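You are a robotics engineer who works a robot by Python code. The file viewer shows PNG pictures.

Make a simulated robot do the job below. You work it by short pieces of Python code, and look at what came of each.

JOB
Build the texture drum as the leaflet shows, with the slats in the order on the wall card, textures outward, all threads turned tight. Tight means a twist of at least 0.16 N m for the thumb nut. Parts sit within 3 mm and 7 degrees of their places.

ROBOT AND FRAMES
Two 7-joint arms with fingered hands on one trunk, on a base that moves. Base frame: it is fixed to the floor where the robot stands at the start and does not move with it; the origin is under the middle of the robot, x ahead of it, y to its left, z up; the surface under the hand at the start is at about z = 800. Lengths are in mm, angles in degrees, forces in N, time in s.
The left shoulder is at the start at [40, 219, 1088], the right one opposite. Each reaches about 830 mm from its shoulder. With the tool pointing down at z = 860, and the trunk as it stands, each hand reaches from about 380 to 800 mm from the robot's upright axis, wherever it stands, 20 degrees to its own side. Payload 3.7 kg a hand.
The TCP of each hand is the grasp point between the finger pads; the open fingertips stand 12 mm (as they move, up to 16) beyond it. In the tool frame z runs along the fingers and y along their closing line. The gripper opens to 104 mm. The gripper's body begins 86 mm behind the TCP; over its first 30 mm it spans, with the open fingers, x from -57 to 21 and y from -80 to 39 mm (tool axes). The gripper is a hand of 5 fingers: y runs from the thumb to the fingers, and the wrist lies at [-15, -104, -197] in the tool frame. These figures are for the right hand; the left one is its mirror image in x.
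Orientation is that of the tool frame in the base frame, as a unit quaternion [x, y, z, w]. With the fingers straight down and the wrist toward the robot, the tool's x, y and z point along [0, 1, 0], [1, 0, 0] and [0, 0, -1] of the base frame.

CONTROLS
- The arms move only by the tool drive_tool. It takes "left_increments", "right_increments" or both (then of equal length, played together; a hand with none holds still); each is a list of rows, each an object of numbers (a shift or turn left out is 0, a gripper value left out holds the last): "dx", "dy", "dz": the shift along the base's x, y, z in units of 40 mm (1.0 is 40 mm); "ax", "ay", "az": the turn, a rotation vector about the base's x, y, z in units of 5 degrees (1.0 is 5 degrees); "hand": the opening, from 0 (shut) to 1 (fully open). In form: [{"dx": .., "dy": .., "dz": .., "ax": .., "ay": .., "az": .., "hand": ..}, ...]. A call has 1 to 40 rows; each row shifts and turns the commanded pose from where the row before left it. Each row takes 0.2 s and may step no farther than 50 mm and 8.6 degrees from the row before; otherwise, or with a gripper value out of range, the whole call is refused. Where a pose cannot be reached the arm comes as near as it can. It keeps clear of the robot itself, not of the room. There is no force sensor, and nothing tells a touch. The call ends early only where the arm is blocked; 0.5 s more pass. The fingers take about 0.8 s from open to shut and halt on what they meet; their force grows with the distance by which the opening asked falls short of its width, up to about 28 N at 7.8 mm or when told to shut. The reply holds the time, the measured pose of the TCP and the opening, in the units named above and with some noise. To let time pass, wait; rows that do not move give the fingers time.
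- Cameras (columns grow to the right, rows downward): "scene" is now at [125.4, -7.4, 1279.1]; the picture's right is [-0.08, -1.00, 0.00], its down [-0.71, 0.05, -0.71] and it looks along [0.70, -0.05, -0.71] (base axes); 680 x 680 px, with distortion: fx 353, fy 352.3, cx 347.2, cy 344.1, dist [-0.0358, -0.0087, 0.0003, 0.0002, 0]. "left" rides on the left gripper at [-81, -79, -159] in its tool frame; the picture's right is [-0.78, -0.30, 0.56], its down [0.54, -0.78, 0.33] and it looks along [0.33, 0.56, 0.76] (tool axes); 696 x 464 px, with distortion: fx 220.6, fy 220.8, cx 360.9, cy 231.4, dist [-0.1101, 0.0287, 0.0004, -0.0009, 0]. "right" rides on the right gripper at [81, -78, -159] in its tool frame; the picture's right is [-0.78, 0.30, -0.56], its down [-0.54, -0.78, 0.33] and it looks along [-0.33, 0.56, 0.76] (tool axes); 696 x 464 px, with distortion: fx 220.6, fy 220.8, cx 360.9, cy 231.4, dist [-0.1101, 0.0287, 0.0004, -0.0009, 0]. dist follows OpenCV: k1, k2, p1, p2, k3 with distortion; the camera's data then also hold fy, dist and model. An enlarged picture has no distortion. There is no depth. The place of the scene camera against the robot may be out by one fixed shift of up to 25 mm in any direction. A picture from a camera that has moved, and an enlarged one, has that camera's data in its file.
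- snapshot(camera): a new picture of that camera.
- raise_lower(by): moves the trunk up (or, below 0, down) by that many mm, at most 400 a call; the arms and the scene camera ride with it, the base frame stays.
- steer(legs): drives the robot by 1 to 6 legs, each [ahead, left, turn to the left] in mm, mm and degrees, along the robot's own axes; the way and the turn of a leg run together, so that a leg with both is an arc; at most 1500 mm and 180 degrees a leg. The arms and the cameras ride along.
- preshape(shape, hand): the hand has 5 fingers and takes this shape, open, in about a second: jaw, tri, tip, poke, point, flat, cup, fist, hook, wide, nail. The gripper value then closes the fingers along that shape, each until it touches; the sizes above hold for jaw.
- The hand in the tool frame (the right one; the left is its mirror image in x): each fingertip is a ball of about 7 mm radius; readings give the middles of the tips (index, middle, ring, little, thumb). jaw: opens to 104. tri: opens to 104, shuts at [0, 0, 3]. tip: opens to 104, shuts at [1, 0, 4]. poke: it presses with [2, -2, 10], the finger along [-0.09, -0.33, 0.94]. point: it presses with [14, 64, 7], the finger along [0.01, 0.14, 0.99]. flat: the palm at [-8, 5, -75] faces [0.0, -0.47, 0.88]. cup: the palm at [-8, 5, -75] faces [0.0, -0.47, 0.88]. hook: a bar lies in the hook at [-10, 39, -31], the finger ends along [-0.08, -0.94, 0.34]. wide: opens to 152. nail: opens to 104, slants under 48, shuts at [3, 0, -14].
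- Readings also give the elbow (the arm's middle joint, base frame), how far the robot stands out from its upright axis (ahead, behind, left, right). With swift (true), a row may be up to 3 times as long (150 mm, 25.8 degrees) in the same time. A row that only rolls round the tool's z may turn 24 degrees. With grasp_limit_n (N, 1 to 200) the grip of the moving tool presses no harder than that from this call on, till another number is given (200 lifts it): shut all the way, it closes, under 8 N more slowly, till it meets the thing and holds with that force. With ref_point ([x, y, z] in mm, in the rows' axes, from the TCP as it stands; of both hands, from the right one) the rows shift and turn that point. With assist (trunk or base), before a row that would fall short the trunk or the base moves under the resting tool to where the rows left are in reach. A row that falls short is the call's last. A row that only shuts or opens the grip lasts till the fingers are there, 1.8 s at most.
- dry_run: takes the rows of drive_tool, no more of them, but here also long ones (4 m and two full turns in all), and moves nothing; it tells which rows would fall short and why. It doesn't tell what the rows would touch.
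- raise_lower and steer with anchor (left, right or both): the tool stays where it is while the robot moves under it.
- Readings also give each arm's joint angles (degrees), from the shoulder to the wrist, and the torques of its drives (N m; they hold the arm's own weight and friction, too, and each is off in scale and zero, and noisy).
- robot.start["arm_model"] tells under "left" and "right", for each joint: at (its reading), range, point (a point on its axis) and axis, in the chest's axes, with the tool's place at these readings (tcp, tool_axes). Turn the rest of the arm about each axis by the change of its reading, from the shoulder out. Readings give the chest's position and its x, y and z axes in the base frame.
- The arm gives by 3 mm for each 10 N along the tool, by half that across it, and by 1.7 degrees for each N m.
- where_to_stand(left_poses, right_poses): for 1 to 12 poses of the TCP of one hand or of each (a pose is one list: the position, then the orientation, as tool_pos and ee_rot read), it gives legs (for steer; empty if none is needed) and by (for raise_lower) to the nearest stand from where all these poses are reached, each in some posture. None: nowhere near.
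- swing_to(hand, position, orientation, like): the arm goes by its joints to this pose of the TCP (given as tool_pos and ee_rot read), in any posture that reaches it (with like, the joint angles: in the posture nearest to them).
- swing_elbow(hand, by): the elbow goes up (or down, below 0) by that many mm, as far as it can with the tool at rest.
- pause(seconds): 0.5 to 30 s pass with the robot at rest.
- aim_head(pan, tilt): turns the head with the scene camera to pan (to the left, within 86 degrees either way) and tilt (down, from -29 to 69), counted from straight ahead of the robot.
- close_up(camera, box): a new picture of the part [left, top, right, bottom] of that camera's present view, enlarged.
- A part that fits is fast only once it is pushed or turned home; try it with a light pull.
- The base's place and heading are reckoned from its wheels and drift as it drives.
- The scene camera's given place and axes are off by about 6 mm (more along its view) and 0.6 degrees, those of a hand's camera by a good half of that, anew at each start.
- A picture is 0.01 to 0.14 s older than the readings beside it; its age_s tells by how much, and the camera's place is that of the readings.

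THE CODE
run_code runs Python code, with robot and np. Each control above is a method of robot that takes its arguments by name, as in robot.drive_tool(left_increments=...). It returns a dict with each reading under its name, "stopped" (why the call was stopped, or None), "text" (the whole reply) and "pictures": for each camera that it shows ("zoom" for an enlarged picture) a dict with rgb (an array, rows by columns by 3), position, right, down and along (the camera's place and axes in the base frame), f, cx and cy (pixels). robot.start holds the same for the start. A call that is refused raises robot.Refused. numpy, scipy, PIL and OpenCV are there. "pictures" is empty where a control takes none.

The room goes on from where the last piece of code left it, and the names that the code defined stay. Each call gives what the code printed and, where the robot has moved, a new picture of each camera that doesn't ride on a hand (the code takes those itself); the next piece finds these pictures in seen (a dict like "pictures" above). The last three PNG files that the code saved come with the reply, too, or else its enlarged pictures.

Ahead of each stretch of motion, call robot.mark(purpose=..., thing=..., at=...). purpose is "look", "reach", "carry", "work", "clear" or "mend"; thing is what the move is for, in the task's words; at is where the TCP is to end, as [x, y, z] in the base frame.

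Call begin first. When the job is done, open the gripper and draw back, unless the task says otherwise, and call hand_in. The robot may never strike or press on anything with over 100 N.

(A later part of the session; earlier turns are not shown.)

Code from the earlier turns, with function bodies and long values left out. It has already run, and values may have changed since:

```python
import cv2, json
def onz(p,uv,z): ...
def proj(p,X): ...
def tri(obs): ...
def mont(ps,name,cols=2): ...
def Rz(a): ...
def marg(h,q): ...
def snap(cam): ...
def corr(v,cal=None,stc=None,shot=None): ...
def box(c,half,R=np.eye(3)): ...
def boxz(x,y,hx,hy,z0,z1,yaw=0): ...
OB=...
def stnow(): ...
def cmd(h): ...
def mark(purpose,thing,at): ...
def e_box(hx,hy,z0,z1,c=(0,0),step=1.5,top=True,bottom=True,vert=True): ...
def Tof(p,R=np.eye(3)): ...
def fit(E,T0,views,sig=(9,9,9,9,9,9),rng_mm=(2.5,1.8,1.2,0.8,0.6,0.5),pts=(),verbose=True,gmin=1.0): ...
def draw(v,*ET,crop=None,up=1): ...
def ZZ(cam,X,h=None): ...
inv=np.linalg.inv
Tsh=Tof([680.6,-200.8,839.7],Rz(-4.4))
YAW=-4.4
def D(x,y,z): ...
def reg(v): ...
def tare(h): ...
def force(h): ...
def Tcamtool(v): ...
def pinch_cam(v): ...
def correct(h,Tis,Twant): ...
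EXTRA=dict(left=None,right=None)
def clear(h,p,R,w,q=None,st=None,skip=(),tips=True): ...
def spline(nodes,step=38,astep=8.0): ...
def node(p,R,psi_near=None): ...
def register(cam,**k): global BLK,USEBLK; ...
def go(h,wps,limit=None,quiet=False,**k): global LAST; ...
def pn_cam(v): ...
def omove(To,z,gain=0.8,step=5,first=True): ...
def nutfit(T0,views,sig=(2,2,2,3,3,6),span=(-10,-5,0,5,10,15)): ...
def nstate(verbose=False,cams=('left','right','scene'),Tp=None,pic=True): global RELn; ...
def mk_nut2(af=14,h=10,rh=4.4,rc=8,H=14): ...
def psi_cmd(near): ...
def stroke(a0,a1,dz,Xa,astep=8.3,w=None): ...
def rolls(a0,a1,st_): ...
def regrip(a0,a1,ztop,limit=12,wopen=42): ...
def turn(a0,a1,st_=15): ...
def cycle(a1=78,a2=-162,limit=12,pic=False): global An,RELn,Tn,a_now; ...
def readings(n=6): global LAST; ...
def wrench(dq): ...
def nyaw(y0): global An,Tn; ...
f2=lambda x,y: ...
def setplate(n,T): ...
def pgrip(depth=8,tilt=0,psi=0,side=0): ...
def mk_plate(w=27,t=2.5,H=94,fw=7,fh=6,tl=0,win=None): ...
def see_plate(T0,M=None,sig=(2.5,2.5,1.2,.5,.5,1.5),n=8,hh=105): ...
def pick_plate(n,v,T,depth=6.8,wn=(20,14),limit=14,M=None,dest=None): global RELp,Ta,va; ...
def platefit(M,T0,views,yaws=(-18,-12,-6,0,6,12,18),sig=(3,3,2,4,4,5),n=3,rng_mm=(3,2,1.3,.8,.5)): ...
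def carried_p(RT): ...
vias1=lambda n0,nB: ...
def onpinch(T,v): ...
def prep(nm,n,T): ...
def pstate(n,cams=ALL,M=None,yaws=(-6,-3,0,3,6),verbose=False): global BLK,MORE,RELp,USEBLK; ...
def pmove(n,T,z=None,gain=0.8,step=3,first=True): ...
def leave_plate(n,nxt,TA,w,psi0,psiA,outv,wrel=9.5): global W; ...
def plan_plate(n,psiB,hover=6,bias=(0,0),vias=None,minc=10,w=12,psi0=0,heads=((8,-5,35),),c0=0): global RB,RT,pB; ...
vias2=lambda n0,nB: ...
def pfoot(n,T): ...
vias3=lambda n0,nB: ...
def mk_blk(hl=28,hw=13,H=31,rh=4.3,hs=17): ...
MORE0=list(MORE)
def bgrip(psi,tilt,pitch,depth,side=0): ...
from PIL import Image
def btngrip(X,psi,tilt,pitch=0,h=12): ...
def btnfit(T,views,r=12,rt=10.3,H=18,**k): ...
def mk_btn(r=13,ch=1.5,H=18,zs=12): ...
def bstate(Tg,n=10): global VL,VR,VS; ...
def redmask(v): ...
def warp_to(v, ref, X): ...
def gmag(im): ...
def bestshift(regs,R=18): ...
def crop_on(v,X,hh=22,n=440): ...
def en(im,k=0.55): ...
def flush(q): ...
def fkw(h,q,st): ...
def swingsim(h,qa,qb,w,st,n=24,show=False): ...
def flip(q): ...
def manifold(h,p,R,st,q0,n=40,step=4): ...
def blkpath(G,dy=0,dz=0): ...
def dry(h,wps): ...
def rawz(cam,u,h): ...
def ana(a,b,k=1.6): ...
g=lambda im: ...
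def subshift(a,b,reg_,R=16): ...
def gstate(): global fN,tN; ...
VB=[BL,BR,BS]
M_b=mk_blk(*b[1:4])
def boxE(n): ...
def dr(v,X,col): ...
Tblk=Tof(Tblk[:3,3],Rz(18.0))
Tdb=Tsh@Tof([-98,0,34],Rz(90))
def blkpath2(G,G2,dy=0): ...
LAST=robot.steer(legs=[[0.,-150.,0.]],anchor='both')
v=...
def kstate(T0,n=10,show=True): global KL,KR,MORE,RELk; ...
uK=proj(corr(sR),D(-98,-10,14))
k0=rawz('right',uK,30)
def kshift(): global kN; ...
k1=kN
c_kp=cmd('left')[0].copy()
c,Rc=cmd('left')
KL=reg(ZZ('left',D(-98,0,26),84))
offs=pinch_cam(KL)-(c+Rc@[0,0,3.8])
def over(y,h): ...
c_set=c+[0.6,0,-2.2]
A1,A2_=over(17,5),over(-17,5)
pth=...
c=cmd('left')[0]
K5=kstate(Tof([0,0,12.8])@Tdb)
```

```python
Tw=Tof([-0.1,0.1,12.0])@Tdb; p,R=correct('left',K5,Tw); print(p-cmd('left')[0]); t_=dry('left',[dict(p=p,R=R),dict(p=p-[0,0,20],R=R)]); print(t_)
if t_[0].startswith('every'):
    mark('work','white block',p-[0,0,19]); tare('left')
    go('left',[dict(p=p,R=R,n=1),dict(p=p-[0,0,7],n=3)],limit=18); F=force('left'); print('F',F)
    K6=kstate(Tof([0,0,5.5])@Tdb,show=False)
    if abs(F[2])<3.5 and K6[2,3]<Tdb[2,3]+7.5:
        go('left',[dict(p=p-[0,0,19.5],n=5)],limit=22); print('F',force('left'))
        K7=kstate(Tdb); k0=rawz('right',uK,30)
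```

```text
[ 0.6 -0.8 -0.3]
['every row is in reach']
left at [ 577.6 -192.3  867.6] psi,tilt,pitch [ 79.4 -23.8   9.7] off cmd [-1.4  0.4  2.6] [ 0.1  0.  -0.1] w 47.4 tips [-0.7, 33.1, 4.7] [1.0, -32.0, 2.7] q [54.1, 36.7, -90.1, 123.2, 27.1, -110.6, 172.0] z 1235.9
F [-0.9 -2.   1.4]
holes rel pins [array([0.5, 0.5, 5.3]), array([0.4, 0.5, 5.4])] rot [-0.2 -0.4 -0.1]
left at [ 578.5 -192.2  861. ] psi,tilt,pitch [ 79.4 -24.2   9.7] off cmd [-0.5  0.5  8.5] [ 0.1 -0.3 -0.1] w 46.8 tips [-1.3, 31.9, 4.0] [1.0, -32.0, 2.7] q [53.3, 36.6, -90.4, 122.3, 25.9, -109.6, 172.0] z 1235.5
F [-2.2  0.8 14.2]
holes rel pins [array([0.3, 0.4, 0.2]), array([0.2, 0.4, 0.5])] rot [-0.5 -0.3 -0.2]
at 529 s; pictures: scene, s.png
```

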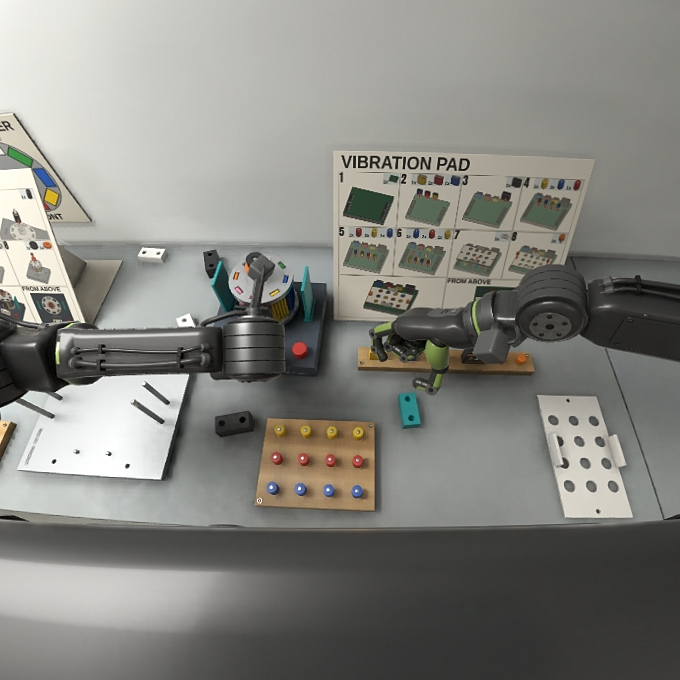

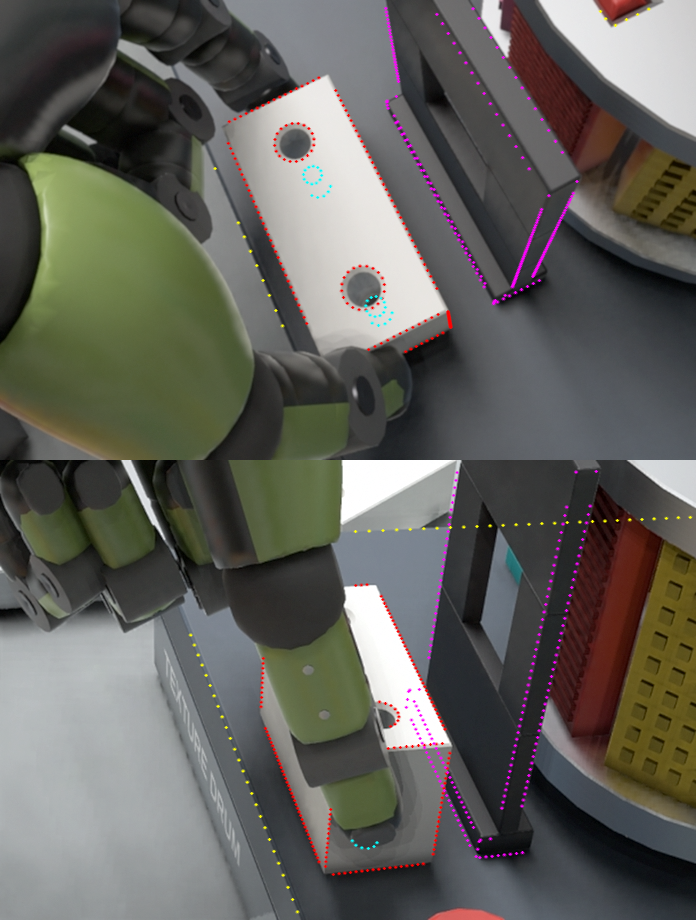

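```python
c_kp=cmd('left')[0].copy()
go('left',[dict(p=c_kp+[0.3,0,6.0],n=2)],limit=22,quiet=True); print('F',force('left')); kshift(); k1=kN
go('left',[dict(p=c_kp+[0.3,0,8.2],n=1)],limit=22,quiet=True); print('F',force('left')); kshift()
mont([ana(k0,k1,1.3),ana(k0,kN,1.3)],'s.png')
```

```text
F [-0.2 -1.2  2.6]
base px [-1.8  0.6] block rel px [-0.3 -0. ] [-0.6 -0.3] thumb rel [ 0.4 -3.2]
F [ 1.2  0.1 -2.3]
base px [-2.9  0. ] block rel px [-1.3 -0.6] [-1.8 -1.2] thumb rel [-0.1 -6.2]
at 531 s; pictures: scene, s.png
```

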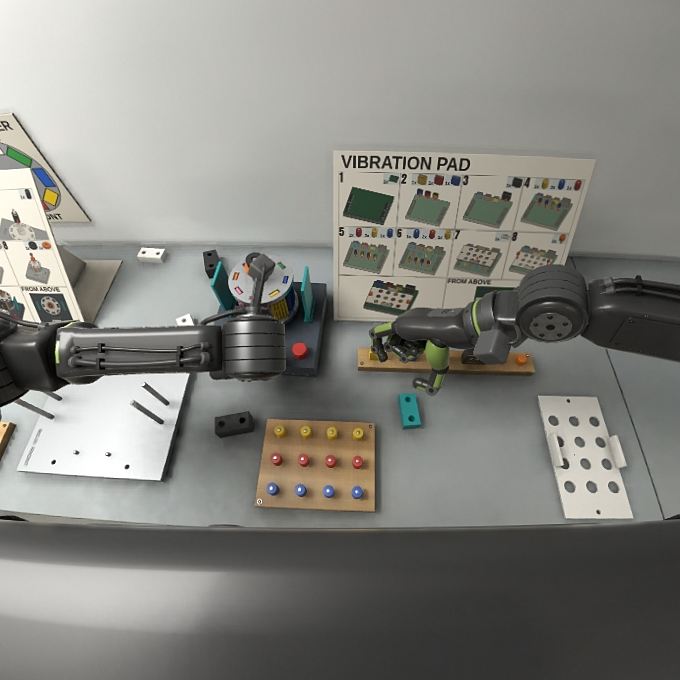

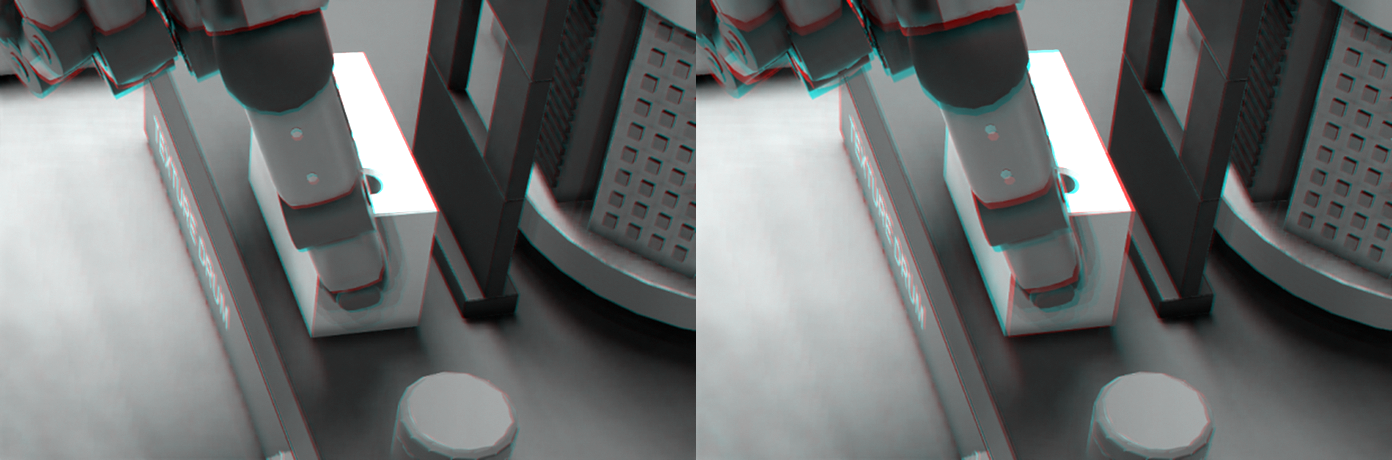

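```python
c,Rc=cmd('left'); register('left',verbose=False); KL=reg(ZZ('left',D(-98,0,26),84))
offs=pinch_cam(KL)-(c+Rc@[0,0,3.8]); print(offs)
c_set=c+[0,0,-2.5]; A1,A2_=over(17,6),over(-17,6)
pth=[dict(p=c_set+[0,0,38],R=Rc),dict(p=A1,R=Rc),dict(p=A1-[0,0,19],R=Rc),dict(p=A1,R=Rc),dict(p=A2_,R=Rc),dict(p=A2_-[0,0,19],R=Rc),dict(p=A2_,R=Rc),dict(p=c_set+[0,0,38],R=Rc),dict(p=c_set,R=Rc)]
t_=dry('left',pth); print(t_)
if t_[0].startswith('every'):
    go('left',[dict(p=c_set,n=1)],limit=22,quiet=True)
    mark('work','white block',A1-[0,0,6])
    go('left',[dict(p=c_set+[0,0,1],w=63,n=1),dict(p=c_set+[0,0,36],n=2),dict(p=A1+[0,0,3],w=8,n=3),dict(p=A1,w=0,n=1)],limit=200)
    kshift()
    for cam in ('left','right'): register(cam,verbose=False)
    KL=reg(ZZ('left',D(-98,0,30),70)); KR=reg(ZZ('right',D(-98,0,30),44)); Tt=Tcamtool(KL)
    tipi=pinch_cam(KL)+Tt[:3,:3]@(np.array(LAST['left_fingertips'][0])-[0,0,3.8]); print('index tip in drum',(inv(Tsh)@np.r_[tipi,1])[:3])
    mont([en(draw(q,(M_b,Tdb)),.8) for q in (KL,KR)],'s.png',2)
```

```text
[0.8 1.5 1. ]
['left hand would fall short: row 5 (row 5: joint 6, 7 at its end (1 is at the shoulder); short by 9.0 mm and 0.0 degrees; another posture of the arm reaches the last pose; with assist the robot looks for a place from which the rows are in reach)']
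at 531 s; pictures: scene, 4223_zoom.png, 4224_zoom.png, 4226_zoom.png
```

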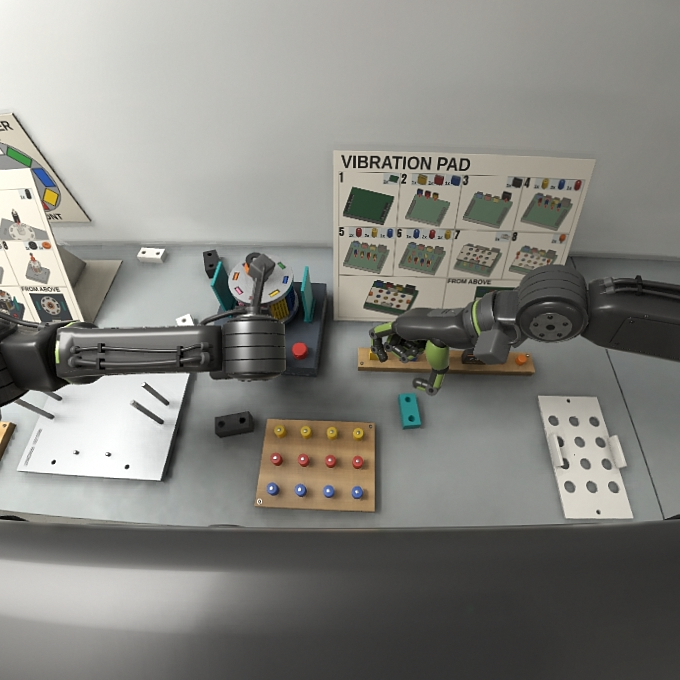

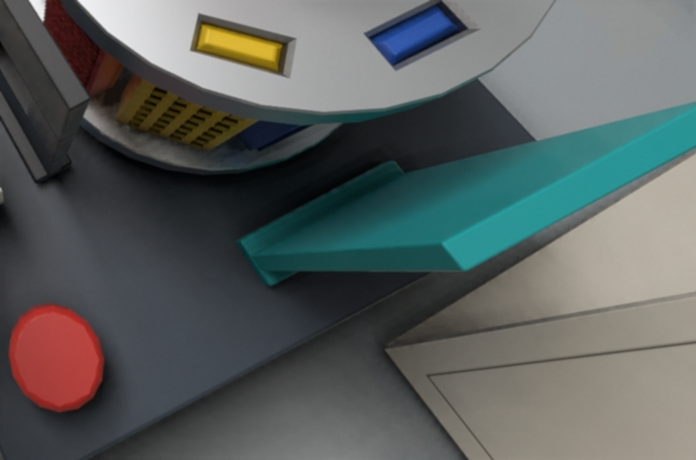

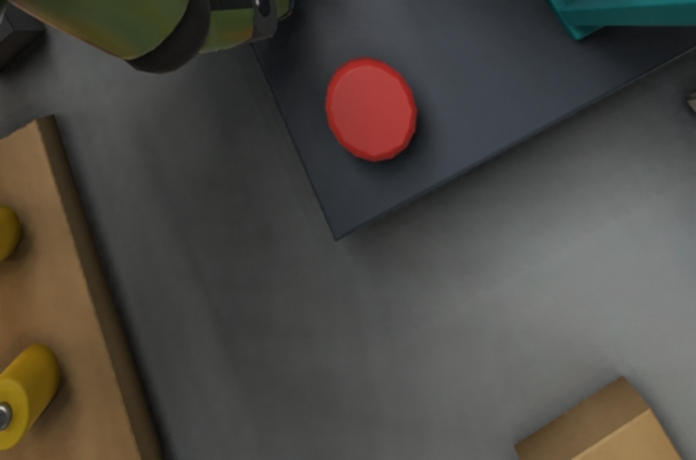

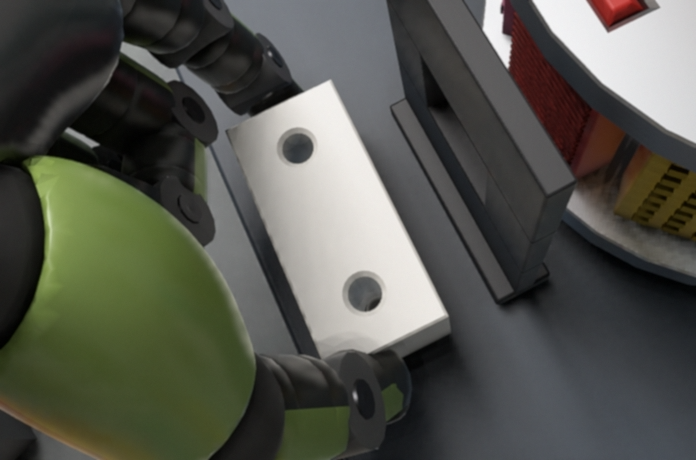

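```python
Rp=Rz(-16)@Rc
def over(y,h): return D(-98,y,34+7+h)-Rp@[0,7,4.5]-offs
A1,A2_=over(17,6),over(-17,6)
pth=[dict(p=c_set+[0,0,36],R=Rc),dict(p=A1,R=Rp),dict(p=A1-[0,0,19],R=Rp),dict(p=A1,R=Rp),dict(p=A2_,R=Rp),dict(p=A2_-[0,0,19],R=Rp),dict(p=A2_,R=Rp),dict(p=c_set+[0,0,36],R=Rc),dict(p=c_set,R=Rc)]
t_=dry('left',pth); print(t_)
print([clear('left',p_+offs,R_,w_,skip=('pin0','pin1'))[:2] for p_,R_,w_ in ((c_set+[0,0,36],Rz(-6)@Rc,50),(A1,Rp,8),(A1-[0,0,8],Rp,0),(A2_-[0,0,8],Rp,0))])
if t_[0].startswith('every'):
    go('left',[dict(p=c_set,n=1)],limit=22,quiet=True)
    mark('work','white block',A1-[0,0,6])
    go('left',[dict(p=c_set+[0,0,1],w=63,n=1),dict(p=c_set+[0,0,36],n=2),dict(p=A1+[0,0,3],R=Rp,w=8,n=3),dict(p=A1,w=0,n=1)],limit=200)
    kshift()
    for cam in ('left','right'): register(cam,verbose=False)
    KL=reg(ZZ('left',D(-98,0,30),70)); KR=reg(ZZ('right',D(-98,0,30),44)); Tt=Tcamtool(KL)
    tipi=pinch_cam(KL)+Tt[:3,:3]@(np.array(LAST['left_fingertips'][0])-[0,0,3.8]); print('index tip in drum',(inv(Tsh)@np.r_[tipi,1])[:3])
mont([en(draw(q,(M_b,Tdb)),.8) for q in (KL,KR)],'s.png',2)
```

```text
['every row is in reach']
[[(7.0, 'blk', 0), (17.2, 'p_window', 0)], [(6.6, 'blk', 0), (20.3, 'p_window', 2)], [(-0.7, 'blk', 0), (21.0, 'p_window', 2)], [(-0.7, 'blk', 0), (20.8, 'p_window', 2)]]
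left at [ 578.3 -182.7  893.1] psi,tilt,pitch [ 63.7 -23.9   9.6] off cmd [-0.8 -0.1  2.2] [ 0.2 -0.1  0.2] w 0.0 tips [-2.5, 5.0, 6.0] [-0.4, -11.0, 3.5] q [58.2, 45.7, -91.3, 131.0, 25.5, -101.4, 157.7] z 1235.8
base px [-2.4  0.1] block rel px [-13.6   6.9] [10.7  9.2] thumb rel [-1.3 -7.8]
index tip in drum [-95.7  13.6  47.4]
at 533 s; pictures: scene, s.png
```

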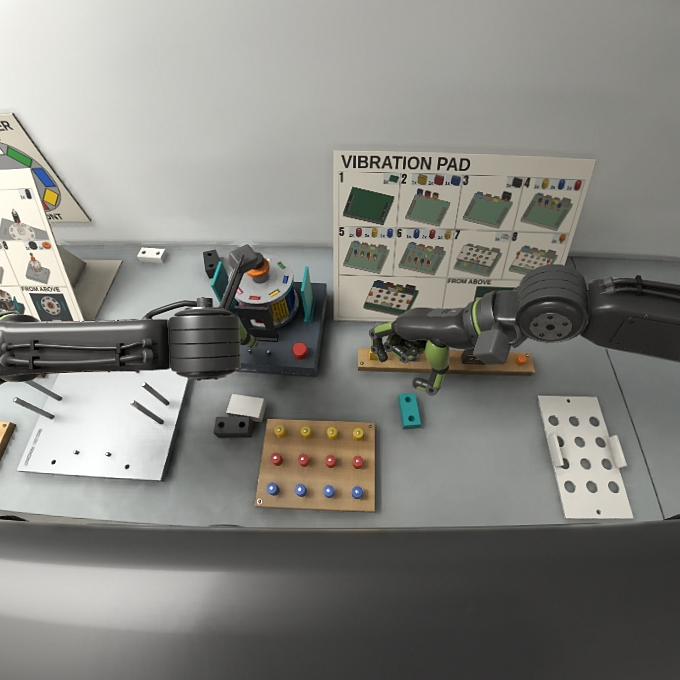

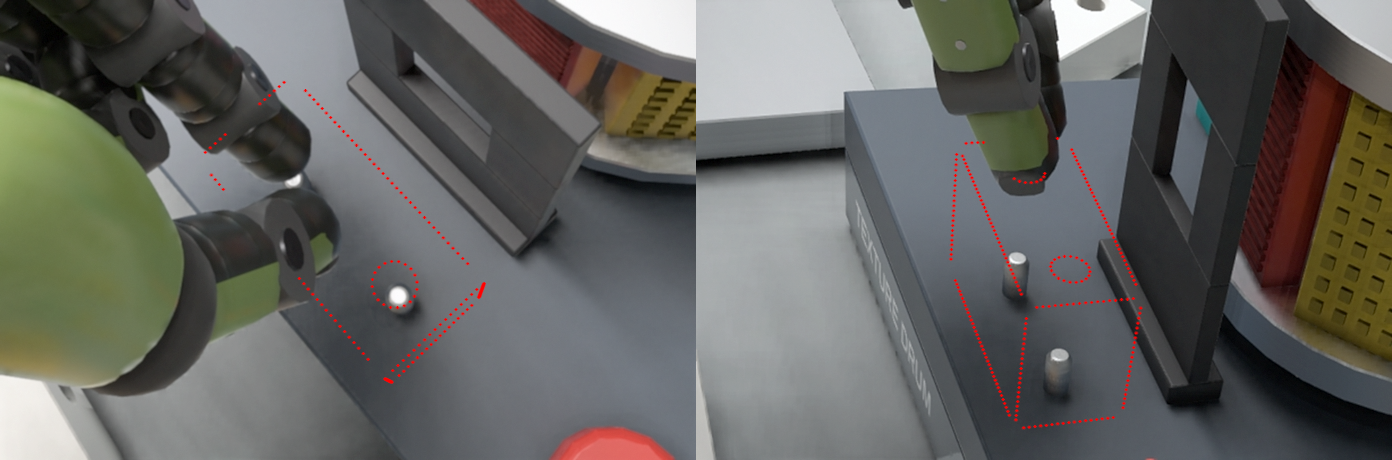

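```python
MORE=list(MORE0); OB.pop('blk',None)
for cam in ('left','right','scene'): register(cam)
Xn=np.array([495,-175,815.])
NS=reg(ZZ('scene',Xn,40)); NR=reg(ZZ('right',Xn,50)); NL=reg(ZZ('left',Xn,80))
mont([NS,NR,NL,snap('right')['rgb']],'s.png')
```

```text
reg left 6 shift at target [ 0.9 -1.1  0.6] rot [-0.   0.2  0.2]
reg right 6 shift at target [ 0.5  0.1 -0.8] rot [-0.1  0.   0.2]
reg scene 5 shift at target [-0.9 -0.5  0.9] rot [-0.1  0.1  0.2]
at 533 s; pictures: s.png
```

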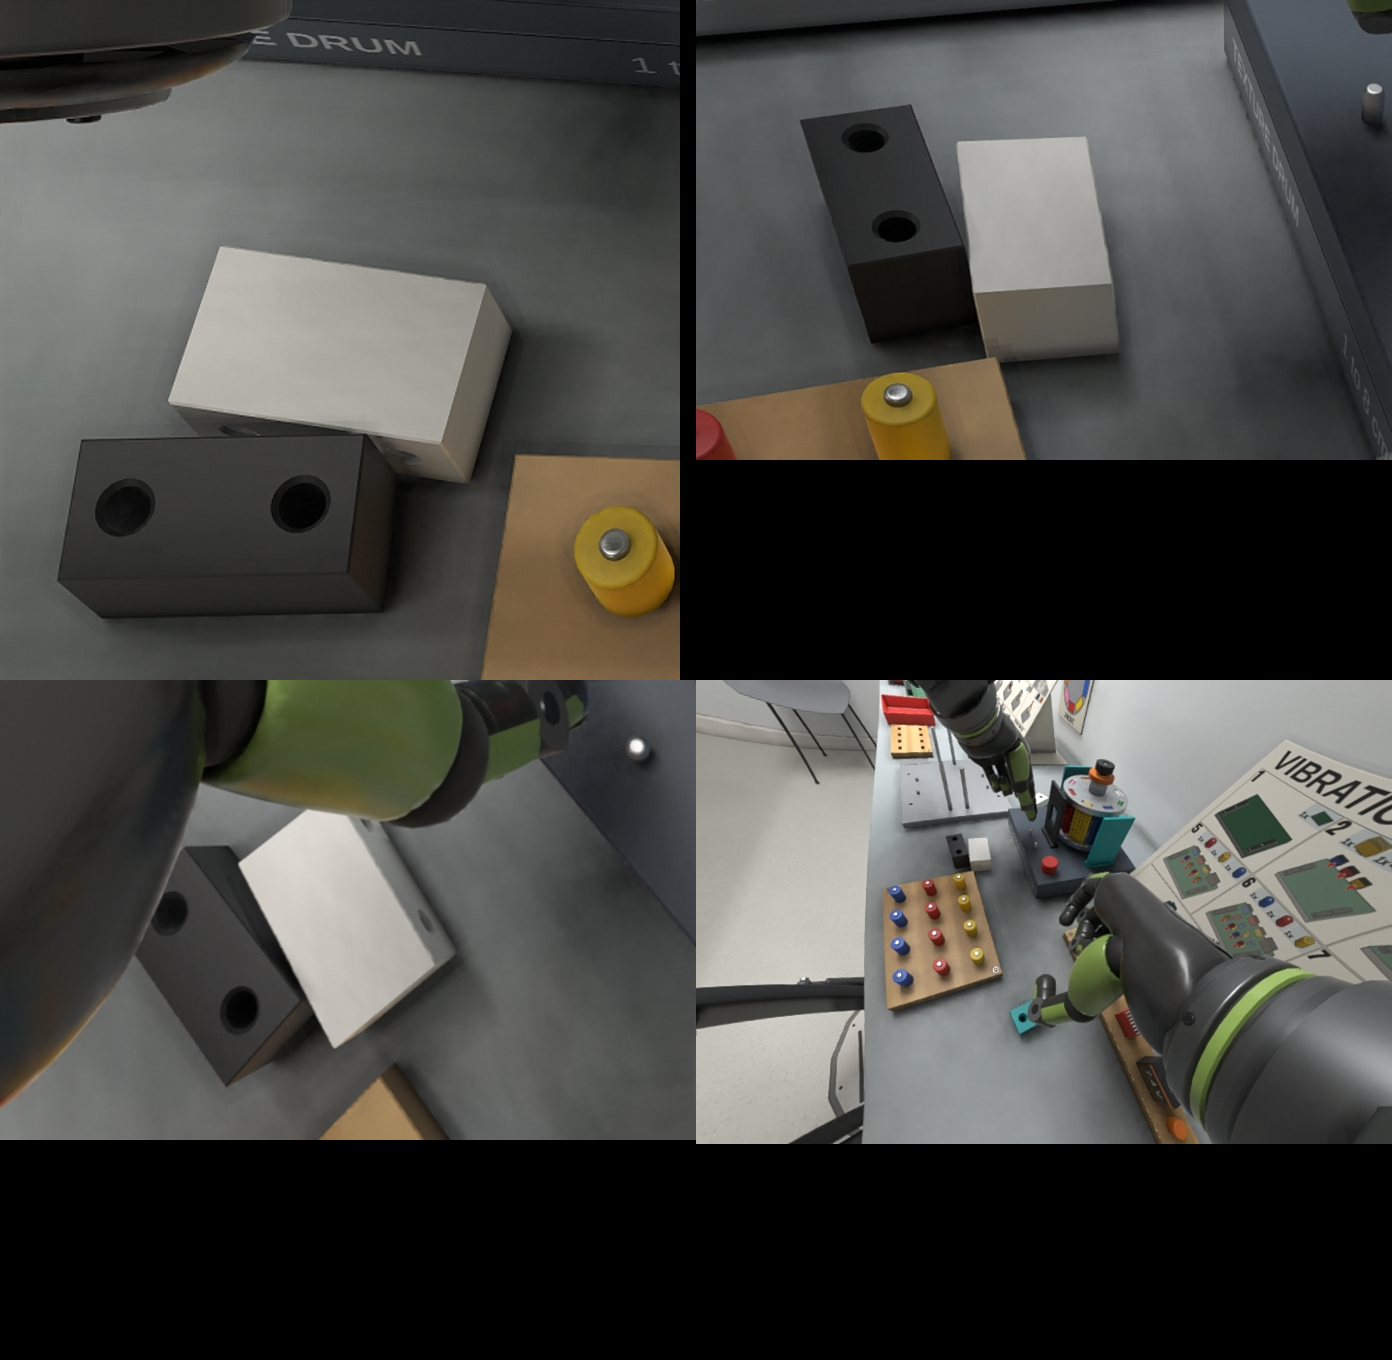

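```python
M_c=e_box(28,17,-26,0,step=1.5)   # lying block, frame on the upper face
cs=[onz(NS,np.array(u,float),825.7) for u in ((220,247),(486,285),(440,441),(169,402))]; cs=np.array([np.ravel(c_)[:3] for c_ in cs]); print(cs)
ctr=cs.mean(0); yw=np.degrees(np.arctan2(*((cs[0]+cs[3]-cs[1]-cs[2])[1::-1]))); print(ctr,yw)
Tl=fit(M_c,Tof(ctr,Rz(yw)),[NS,NR,NL],sig=(3,3,3,2,2,3),rng_mm=(3,2,1.3,.8,.5))
cs2=np.array([np.ravel(onz(NS,np.array(u,float),827.7))[:3] for u in ((82,440),(364,435),(349,573),(58,579))]); c2=cs2.mean(0); yw2=np.degrees(np.arctan2(*((cs2[0]+cs2[3]-cs2[1]-cs2[2])[1::-1]))); print(cs2,c2,yw2)
M_k=e_box(28.5,14.5,-27,0,step=1.5); Tk=fit(M_k,Tof(c2,Rz(yw2)),[NS,NR,NL],sig=(3,3,3,.5,.5,3),rng_mm=(3,2,1.3,.8,.5))
print('black before',OB['blk2'][0],np.degrees(np.arctan2(OB['blk2'][2][1,0],OB['blk2'][2][0,0])),OB['blk2'][1])
mont([en(draw(q,(M_c,Tl),(M_k,Tk)),.8)[(160 if q is NS else 0):][:460] for q in (NS,NR,NL)],'s.png')
```

```text
[[ 509.9 -151.2  825.7]
 [ 501.9 -206.7  825.7]
 [ 469.2 -201.7  825.7]
 [ 477.  -146.6  825.7]]
[ 489.5 -176.6  825.7] 81.90592938077258
fit p [ 490.  -176.7  826.1] yaw 81.7 lean x 0.2 y -0.1 sd [0.  0.  0.1 0.1 0.1 0.1] [(162, 0.09), (167, 0.08), (176, 0.14)]
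[[ 468.4 -131.6  827.7]
 [ 469.7 -187.   827.7]
 [ 442.3 -188.1  827.7]
 [ 440.9 -132.2  827.7]] [ 455.3 -159.7  827.7] 91.39742113765276
fit p [ 456.1 -158.5  826.6] yaw 91.9 lean x 0.3 y 0.9 sd [0.  0.  0.1 0.1 0.2 0.1] [(172, 0.12), (133, 0.28), (100, 0.16)]
black before [ 462.3 -159.3  815.2] 10.999999999999998 [15. 29. 13.]
at 533 s; pictures: s.png
```

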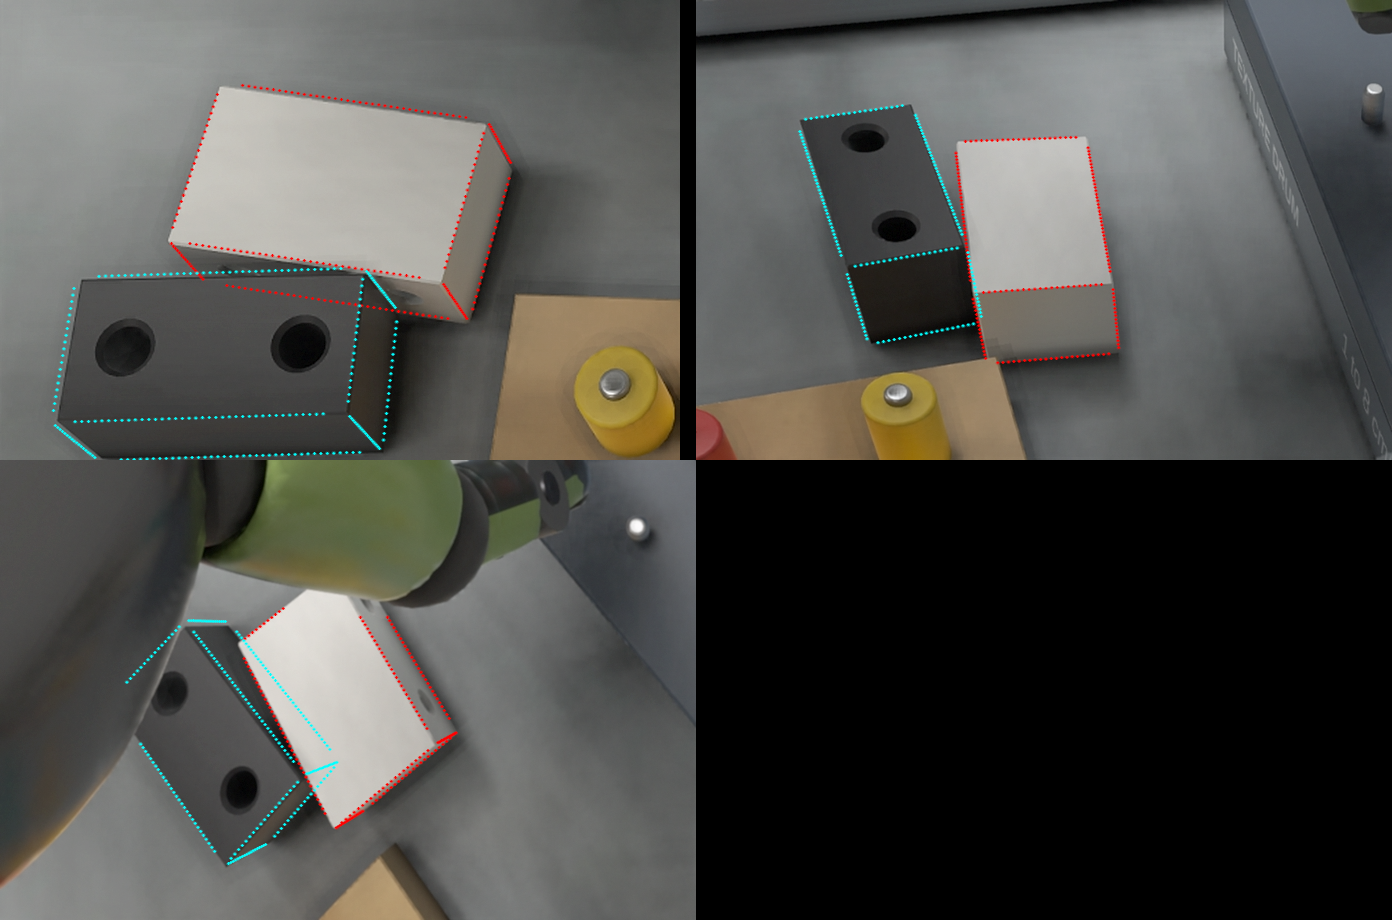

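```python
def face(v,T,o,a,b,la,lb,ppm=8):
    v=corr(v); uu,vv=np.meshgrid((np.arange(int(la*ppm))+.5)/ppm,(np.arange(int(lb*ppm))+.5)/ppm)
    X=np.array(o,float)+uu[...,None]*np.array(a,float)+vv[...,None]*np.array(b,float); X=X.reshape(-1,3)@T[:3,:3].T+T[:3,3]
    u=proj(v,X).reshape(*uu.shape,2).astype(np.float32); return cv2.remap(v['rgb'].astype(np.float32),u[...,0],u[...,1],cv2.INTER_LINEAR)
def hp(f,s1=3,s2=30,k=14):
    g_=f.mean(2); g_=cv2.GaussianBlur(g_,(0,0),s1)/cv2.GaussianBlur(g_,(0,0),s2); return np.clip(128+(g_-1)*128*k*2,0,255).astype(np.uint8)[...,None].repeat(3,2)
def avg(cam,X,h,fn,n=4): return np.mean([fn(reg(ZZ(cam,X,h))) for i in range(n)],0)
Xl=Tl[:3,3]-[0,0,13]
up_s=face(NS,Tl,(27,-16,0),(-1,0,0),(0,1,0),54,32); up_r=face(NR,Tl,(27,-16,0),(-1,0,0),(0,1,0),54,32)
end_r=face(NR,Tl,(-28,16,-1),(0,-1,0),(0,0,-1),32,24); end_s=face(NS,Tl,(-28,16,-1),(0,-1,0),(0,0,-1),32,24)
old_end=[face(q,Tblk,(-28,12,-1),(0,-1,0),(0,0,-1),24,32) for q in VB[:2]]
old_side=face(VB[1],Tblk,(-27,-13,-1),(1,0,0),(0,0,-1),54,32)
old_top=[face(q,Tblk,(27,-12,0),(-1,0,0),(0,1,0),54,24) for q in VB[:2]]
mont([hp(x) for x in [up_s,up_r,old_side,end_r,end_s,old_end[0],old_end[1]]+old_top],'s.png',3)
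# hole faces
fa=face(NL,Tl,(28,-17,0),(-1,0,0),(0,0,-1),56,26,12); fb=face(NS,Tl,(28,17,0),(-1,0,0),(0,0,-1),56,26,12); ft=face(VB[0],Tblk,(28,-13,0),(-1,0,0),(0,1,0),56,26,12)
mont([np.clip(x*230/np.percentile(x,90),0,255).astype(np.uint8) for x in (fa,fb,ft)],'s2.png',2)
```

```text
at 533 s; pictures: s.png, s2.png
```

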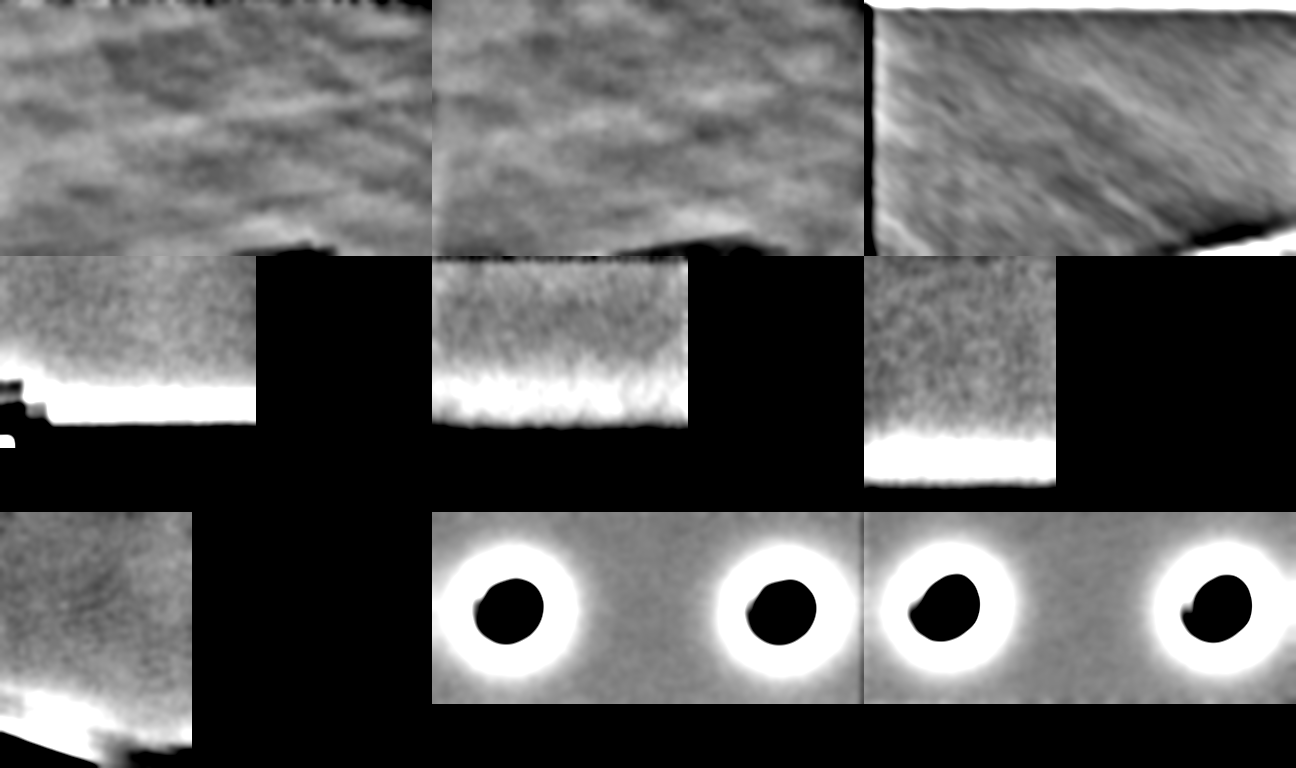

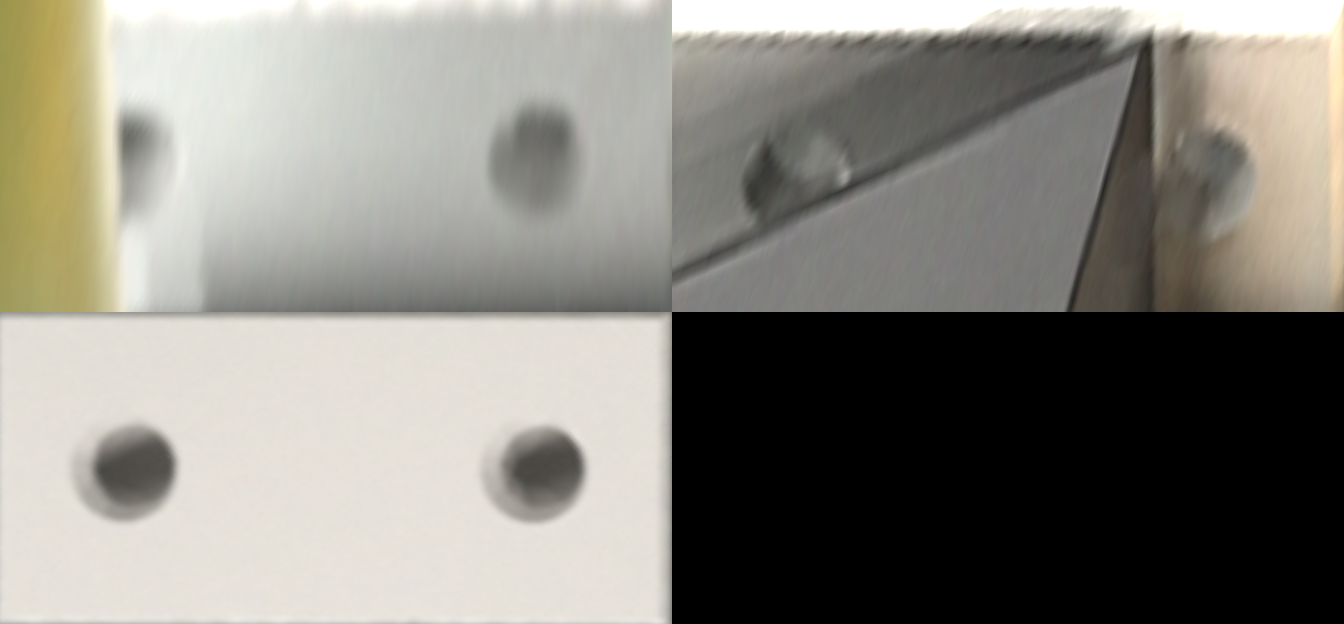

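```python
yl=81.7; ctr=np.array([490.0,-176.7,813.0]); ez=-Rz(yl-90)@np.array([1,0,0.]); ey=np.array([0,0,1.]); ex=np.cross(ey,ez)
Tlie=Tof(ctr+17*ez,np.c_[ex,ey,ez]); Tlie2=Tlie@Tof([0,0,0],Rz(180)); Tdb2=Tdb@Tof([0,0,0],Rz(180))
OB['blk2']=boxz(455.6,-159,28.5,14.2,800,827,91.8); OB['w3']=box(ctr,(28,17,13),Rz(yl))
st0=stnow(); qn=np.array(LAST['left_joint angles'])
def ikbest(T,st,seed):
    m=manifold('left',T[:3,3],T[:3,:3],st,np.array(seed,float),n=22,step=7)
    if not m: return None
    b=max(m,key=lambda q:marg('left',q)); return round(marg('left',b)),b.round().astype(int).tolist()
for nm,TL,TD,sgn,tilts,s1,s2 in (('A',Tlie,Tdb,1,(-40,-45,-50),[50,30,-90,135,20,-50,20],[50,38,-90,125,25,-100,160]),('B',Tlie2,Tdb2,-1,(60,65,70),[50,38,-90,135,25,-105,160],[50,30,-90,135,-20,-60,40])):
  for tilt in tilts:
    for pitch in (0,10):
        G=Tof([0,sgn*5,0])@bgrip(0,tilt,pitch,15); TP=TL@G; TQ=TD@G
        print(nm,tilt,pitch,'pick',clear('left',TP[:3,3],TP[:3,:3],70,skip=('w3',))[:2],'put',clear('left',TQ[:3,3],TQ[:3,:3],70,skip=('pin0','pin1','w3'))[:2])
        if tilt==tilts[1]:
            for xb in (186,120,60):
                st=(xb,st0[1],st0[2],st0[3]); print('     ',xb,ikbest(TP,st,s1),ikbest(TQ,st,s2))
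Image.fromarray(v['rgb'][::4,::4]).save('s.png')
```

```text
A -40 0 pick [(-0.7, 'blk2', 9), (1.7, 'motorrack', 2)] put [(11.3, 'btn', 1), (13.1, 'base', 0)]
A -40 10 pick [(-1.5, 'motorrack', 2), (-0.4, 'blk2', 9)] put [(7.5, 'base', 0), (13.5, 'btn', 1)]
A -45 0 pick [(1.2, 'blk2', 9), (2.8, 'motorrack', 2)] put [(11.3, 'btn', 1), (13.1, 'base', 0)]
      186 (18, [-20, 61, -30, 126, 53, -18, -81]) (26, [-11, 3, -35, 118, -58, -89, 127])
      120 (26, [13, 65, -59, 118, 52, -13, -68]) (24, [2, 4, -35, 108, -50, -91, 128])
      60 (36, [37, 62, -78, 108, 68, -10, -75]) (25, [11, 2, -32, 98, -46, -88, 128])
A -45 10 pick [(-0.8, 'motorrack', 2), (2.0, 'blk2', 9)] put [(7.8, 'base', 0), (13.4, 'btn', 1)]
      186 (13, [31, 69, -94, 131, -25, -31, 8]) (20, [-5, 19, -42, 124, -39, -93, 135])
      120 (21, [30, 64, -81, 123, -1, -25, -12]) (30, [-1, 7, -30, 114, -39, -83, 123])
      60 (30, [30, 59, -71, 114, 24, -24, -35]) (31, [10, 8, -31, 104, -32, -83, 126])
A -50 0 pick [(3.1, 'blk2', 9), (3.8, 'motorrack', 2)] put [(11.3, 'btn', 1), (13.0, 'base', 0)]
A -50 10 pick [(-0.1, 'motorrack', 2), (3.8, 'table', 0)] put [(8.3, 'base', 0), (13.4, 'btn', 1)]
B 60 0 pick [(1.6, 'blk2', 31), (4.3, 'motorrack', 1)] put [(11.3, 'btn', 0), (12.9, 'base', 0)]
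B 60 10 pick [(-3.3, 'blk2', 31), (3.1, 'table', 0)] put [(9.2, 'base', 0), (9.3, 'btn', 2)]
B 65 0 pick [(4.3, 'motorrack', 1), (5.3, 'blk2', 31)] put [(11.3, 'btn', 0), (12.8, 'base', 0)]
      186 (19, [-22, 3, -32, 125, -53, -95, 111]) (24, [48, 64, -107, 120, -69, -30, 48])
      120 (20, [-12, -3, -26, 117, -50, -93, 105]) (33, [10, 53, -48, 111, 28, -6, -59])
      60 (19, [0, -1, -26, 108, -43, -96, 107]) (44, [27, 51, -61, 100, 45, -3, -69])
B 65 10 pick [(0.2, 'blk2', 31), (2.8, 'table', 0)] put [(9.3, 'btn', 2), (9.7, 'base', 0)]
      186 (13, [-15, 19, -37, 131, -31, -101, 120]) (20, [49, 60, -111, 124, -51, -45, 30])
      120 (22, [-12, 2, -23, 122, -34, -92, 103]) (29, [54, 56, -106, 115, -44, -36, 31])
      60 (22, [-1, 1, -21, 113, -31, -93, 102]) (39, [7, 35, -32, 105, 32, -23, -77])
B 70 0 pick [(4.4, 'motorrack', 1), (8.9, 'blk2', 31)] put [(11.1, 'table', 49), (11.3, 'btn', 0)]
B 70 10 pick [(2.6, 'table', 0), (3.6, 'blk2', 31)] put [(9.2, 'btn', 2), (10.2, 'base', 0)]
at 533 s; pictures: s.png
```

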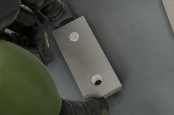

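```python
u1=np.array([515,456.]); u2=np.array([996-696+0,358.]); u3=np.array([388,1066-680.])
X,err=tri([(corr(NS),u1),(corr(NR),u2),(corr(NL),u3)])[:2]; print('rack corner',X,err)
Xm=tri([(corr(NS),np.array([615,543.])),(corr(NR),np.array([897-696,393.]))]); print('motor tip',Xm[0]); print(OB['motorrack'],OB['motors'])
s=reg(snap('scene')); Xc=X; Xr=np.ravel(onz(s,np.array([376,422.]),X[2]))[:3]; Xf=np.ravel(onz(s,np.array([256,505.]),X[2]))[:3]; print(Xr,Xf)
ya=np.degrees(np.arctan2(*(Xc-Xf)[1::-1])); print(ya)
OB['motorrack']=box(Xc+Rz(ya)@[-68,-90,-8],(68,90,8),Rz(ya))
for nm,TL,TD,sgn,tilts in (('A',Tlie,Tdb,1,(-42,-46,-50)),('B',Tlie2,Tdb2,-1,(62,66,70))):
  for tilt in tilts:
    for pitch in (0,5):
      for dep,off in ((17,6),(21,6)):
        G=Tof([0,sgn*off,0])@bgrip(0,tilt,pitch,dep); TP=TL@G; TQ=TD@G
        print(nm,tilt,pitch,dep,'pick',clear('left',TP[:3,3],TP[:3,:3],68,skip=('w3',))[:3],'put',clear('left',TQ[:3,3],TQ[:3,:3],70,skip=('pin0','pin1','w3'))[:2])
Image.fromarray(v['rgb'][::4,::4]).save('s.png')
```

```text
rack corner [ 471.3 -213.6  812.5] [0.8 1.2 1.5]
motor tip [ 445.8 -240.6  838.2]
(array([ 399.3, -303.3,  809.7]), array([68. , 90. ,  7.5]), array([[ 1.,  0.,  0.],
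       [-0.,  1., -0.],
       [-0.,  0.,  1.]])) (array([ 399.3, -301.3,  820.2]), array([54., 73., 18.]), array([[ 1.,  0.,  0.],
       [-0.,  1., -0.],
       [-0.,  0.,  1.]]))
[ 466.3 -397.6  812.5] [ 335.6 -211.7  812.5]
-0.7837236891728661
A -42 0 17 pick [(2.2, 'blk2', 9), (7.0, 'motorrack', 0), (10.3, 'table', 0)] put [(11.1, 'base', 0), (11.3, 'btn', 1)]
A -42 0 21 pick [(3.6, 'blk2', 10), (8.4, 'motorrack', 2), (10.3, 'table', 0)] put [(7.1, 'base', 0), (11.3, 'btn', 1)]
A -42 5 17 pick [(1.4, 'blk2', 9), (5.7, 'motorrack', 2), (7.9, 'table', 0)] put [(8.3, 'base', 0), (11.8, 'btn', 1)]
A -42 5 21 pick [(4.3, 'blk2', 9), (7.0, 'motorrack', 2), (7.9, 'motors', 5)] put [(4.3, 'base', 0), (11.7, 'btn', 1)]
A -46 0 17 pick [(3.7, 'blk2', 9), (7.1, 'motorrack', 0), (10.4, 'table', 0)] put [(11.1, 'base', 0), (11.3, 'btn', 1)]
A -46 0 21 pick [(5.8, 'blk2', 10), (9.4, 'motorrack', 2), (10.4, 'table', 0)] put [(7.1, 'base', 0), (11.3, 'btn', 1)]
A -46 5 17 pick [(3.3, 'blk2', 9), (6.4, 'motorrack', 2), (7.8, 'table', 0)] put [(8.5, 'base', 0), (11.8, 'btn', 1)]
A -46 5 21 pick [(6.1, 'blk2', 9), (7.8, 'table', 0), (7.8, 'motorrack', 2)] put [(4.5, 'base', 0), (11.7, 'btn', 1)]
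A -50 0 17 pick [(5.2, 'blk2', 9), (7.1, 'motorrack', 0), (10.4, 'table', 0)] put [(11.0, 'base', 0), (11.3, 'btn', 1)]
A -50 0 21 pick [(8.0, 'blk2', 10), (10.4, 'motorrack', 2), (10.4, 'table', 0)] put [(7.0, 'base', 0), (11.3, 'btn', 1)]
A -50 5 17 pick [(5.1, 'blk2', 9), (7.2, 'motorrack', 2), (7.6, 'table', 0)] put [(8.6, 'base', 0), (11.8, 'btn', 1)]
A -50 5 21 pick [(7.6, 'table', 0), (7.9, 'blk2', 9), (8.6, 'motorrack', 2)] put [(4.6, 'base', 0), (11.8, 'btn', 1)]
B 62 0 17 pick [(4.1, 'blk2', 31), (7.3, 'motorrack', 1), (10.5, 'table', 0)] put [(10.9, 'base', 0), (11.3, 'btn', 0)]
B 62 0 21 pick [(4.1, 'blk2', 31), (10.5, 'table', 0), (10.9, 'motorrack', 1)] put [(6.9, 'base', 0), (11.3, 'btn', 0)]
B 62 5 17 pick [(1.8, 'blk2', 31), (7.3, 'table', 0), (7.9, 'motorrack', 1)] put [(9.1, 'base', 0), (11.2, 'btn', 0)]
B 62 5 21 pick [(1.8, 'blk2', 31), (7.3, 'table', 0), (11.0, 'motorrack', 1)] put [(5.1, 'base', 0), (11.2, 'btn', 0)]
B 66 0 17 pick [(7.1, 'blk2', 31), (7.4, 'motorrack', 1), (10.5, 'table', 0)] put [(10.8, 'base', 0), (11.3, 'btn', 0)]
B 66 0 21 pick [(7.1, 'blk2', 31), (10.5, 'table', 0), (10.9, 'motorrack', 1)] put [(6.8, 'base', 0), (11.3, 'btn', 0)]
B 66 5 17 pick [(4.6, 'blk2', 31), (7.2, 'table', 0), (8.2, 'motorrack', 1)] put [(9.3, 'base', 0), (11.1, 'btn', 0)]
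B 66 5 21 pick [(4.6, 'blk2', 31), (7.2, 'table', 0), (11.3, 'motorrack', 1)] put [(5.3, 'base', 0), (11.1, 'btn', 0)]
B 70 0 17 pick [(7.4, 'motorrack', 1), (9.9, 'blk2', 31), (10.6, 'table', 0)] put [(9.1, 'table', 49), (10.8, 'base', 0)]
B 70 0 21 pick [(9.9, 'blk2', 31), (10.6, 'table', 0), (11.0, 'motorrack', 1)] put [(5.1, 'table', 49), (6.8, 'base', 0)]
B 70 5 17 pick [(7.2, 'table', 0), (7.4, 'blk2', 31), (8.5, 'motorrack', 1)] put [(9.5, 'base', 0), (11.1, 'btn', 0)]
B 70 5 21 pick [(7.2, 'table', 0), (7.4, 'blk2', 31), (11.6, 'motorrack', 1)] put [(5.5, 'base', 0), (7.2, 'table', 49)]
at 533 s; pictures: s.png
```

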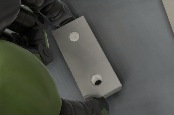

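```python
GA=Tof([0,6,0])@bgrip(0,-48,2,19.5); TP=Tlie@GA; TQ=Tdb@GA
c,Rc=cmd('left'); n0=node(c,Rc,68); nP=node(TP[:3,3],TP[:3,:3],-98); nQ=node(TQ[:3,3],TQ[:3,:3],86); print(n0,nP,nQ)
for dx in (0,50,100):
  for dy in (0,-80):
    S=np.array([dx,dy,0,0,0,0.])
    a=(spline([n0,n0+S],step=90,astep=20) if dx or dy else [])+spline([n0+S,n0+S+[-25,0,25,-15,0,0],np.array([535,-178,915,-15,5,3])+S,nP+S+[10,0,80,10,-5,0],nP+S],step=60,astep=13)
    b=spline([nP+S,nP+S+[10,0,80,5,-5,0],np.array([540,-185,920,-5,0,3])+S,nQ+S+[-20,0,60,-8,4,0],nQ+S],step=60,astep=12)
    print(dx,dy,len(a),len(b),dry('left',a)[0][:150],'|',dry('left',(a[::-2][::-1]+b))[0][:200])
Image.fromarray(v['rgb'][::4,::4]).save('s.png')
```

```text
[ 579.  -182.6  890.9   67.9  -23.5   10.8] [ 489.9 -176.8  821.8  -98.3   42.     2. ] [ 574.1 -192.5  856.7   85.6  -48.     2. ]
0 0 15 18 left hand would fall short: row 11, 12 (row 11: joint 4 at its end (1 is at the shoulder); short by 3.0 mm and 3.0 degrees; another posture of the arm | left hand would fall short: row 6, 7 (row 6: joint 4 at its end (1 is at the shoulder); short by 4.0 mm and 5.0 degrees; another posture of the arm reaches the last pose; with assist the robot looks f
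0 -80 16 18 every row is in reach | every row is in reach
50 0 16 18 every row is in reach | every row is in reach
50 -80 17 18 every row is in reach | every row is in reach
100 0 17 18 every row is in reach | every row is in reach
100 -80 17 18 every row is in reach | every row is in reach
at 533 s; pictures: scene, s.png
```

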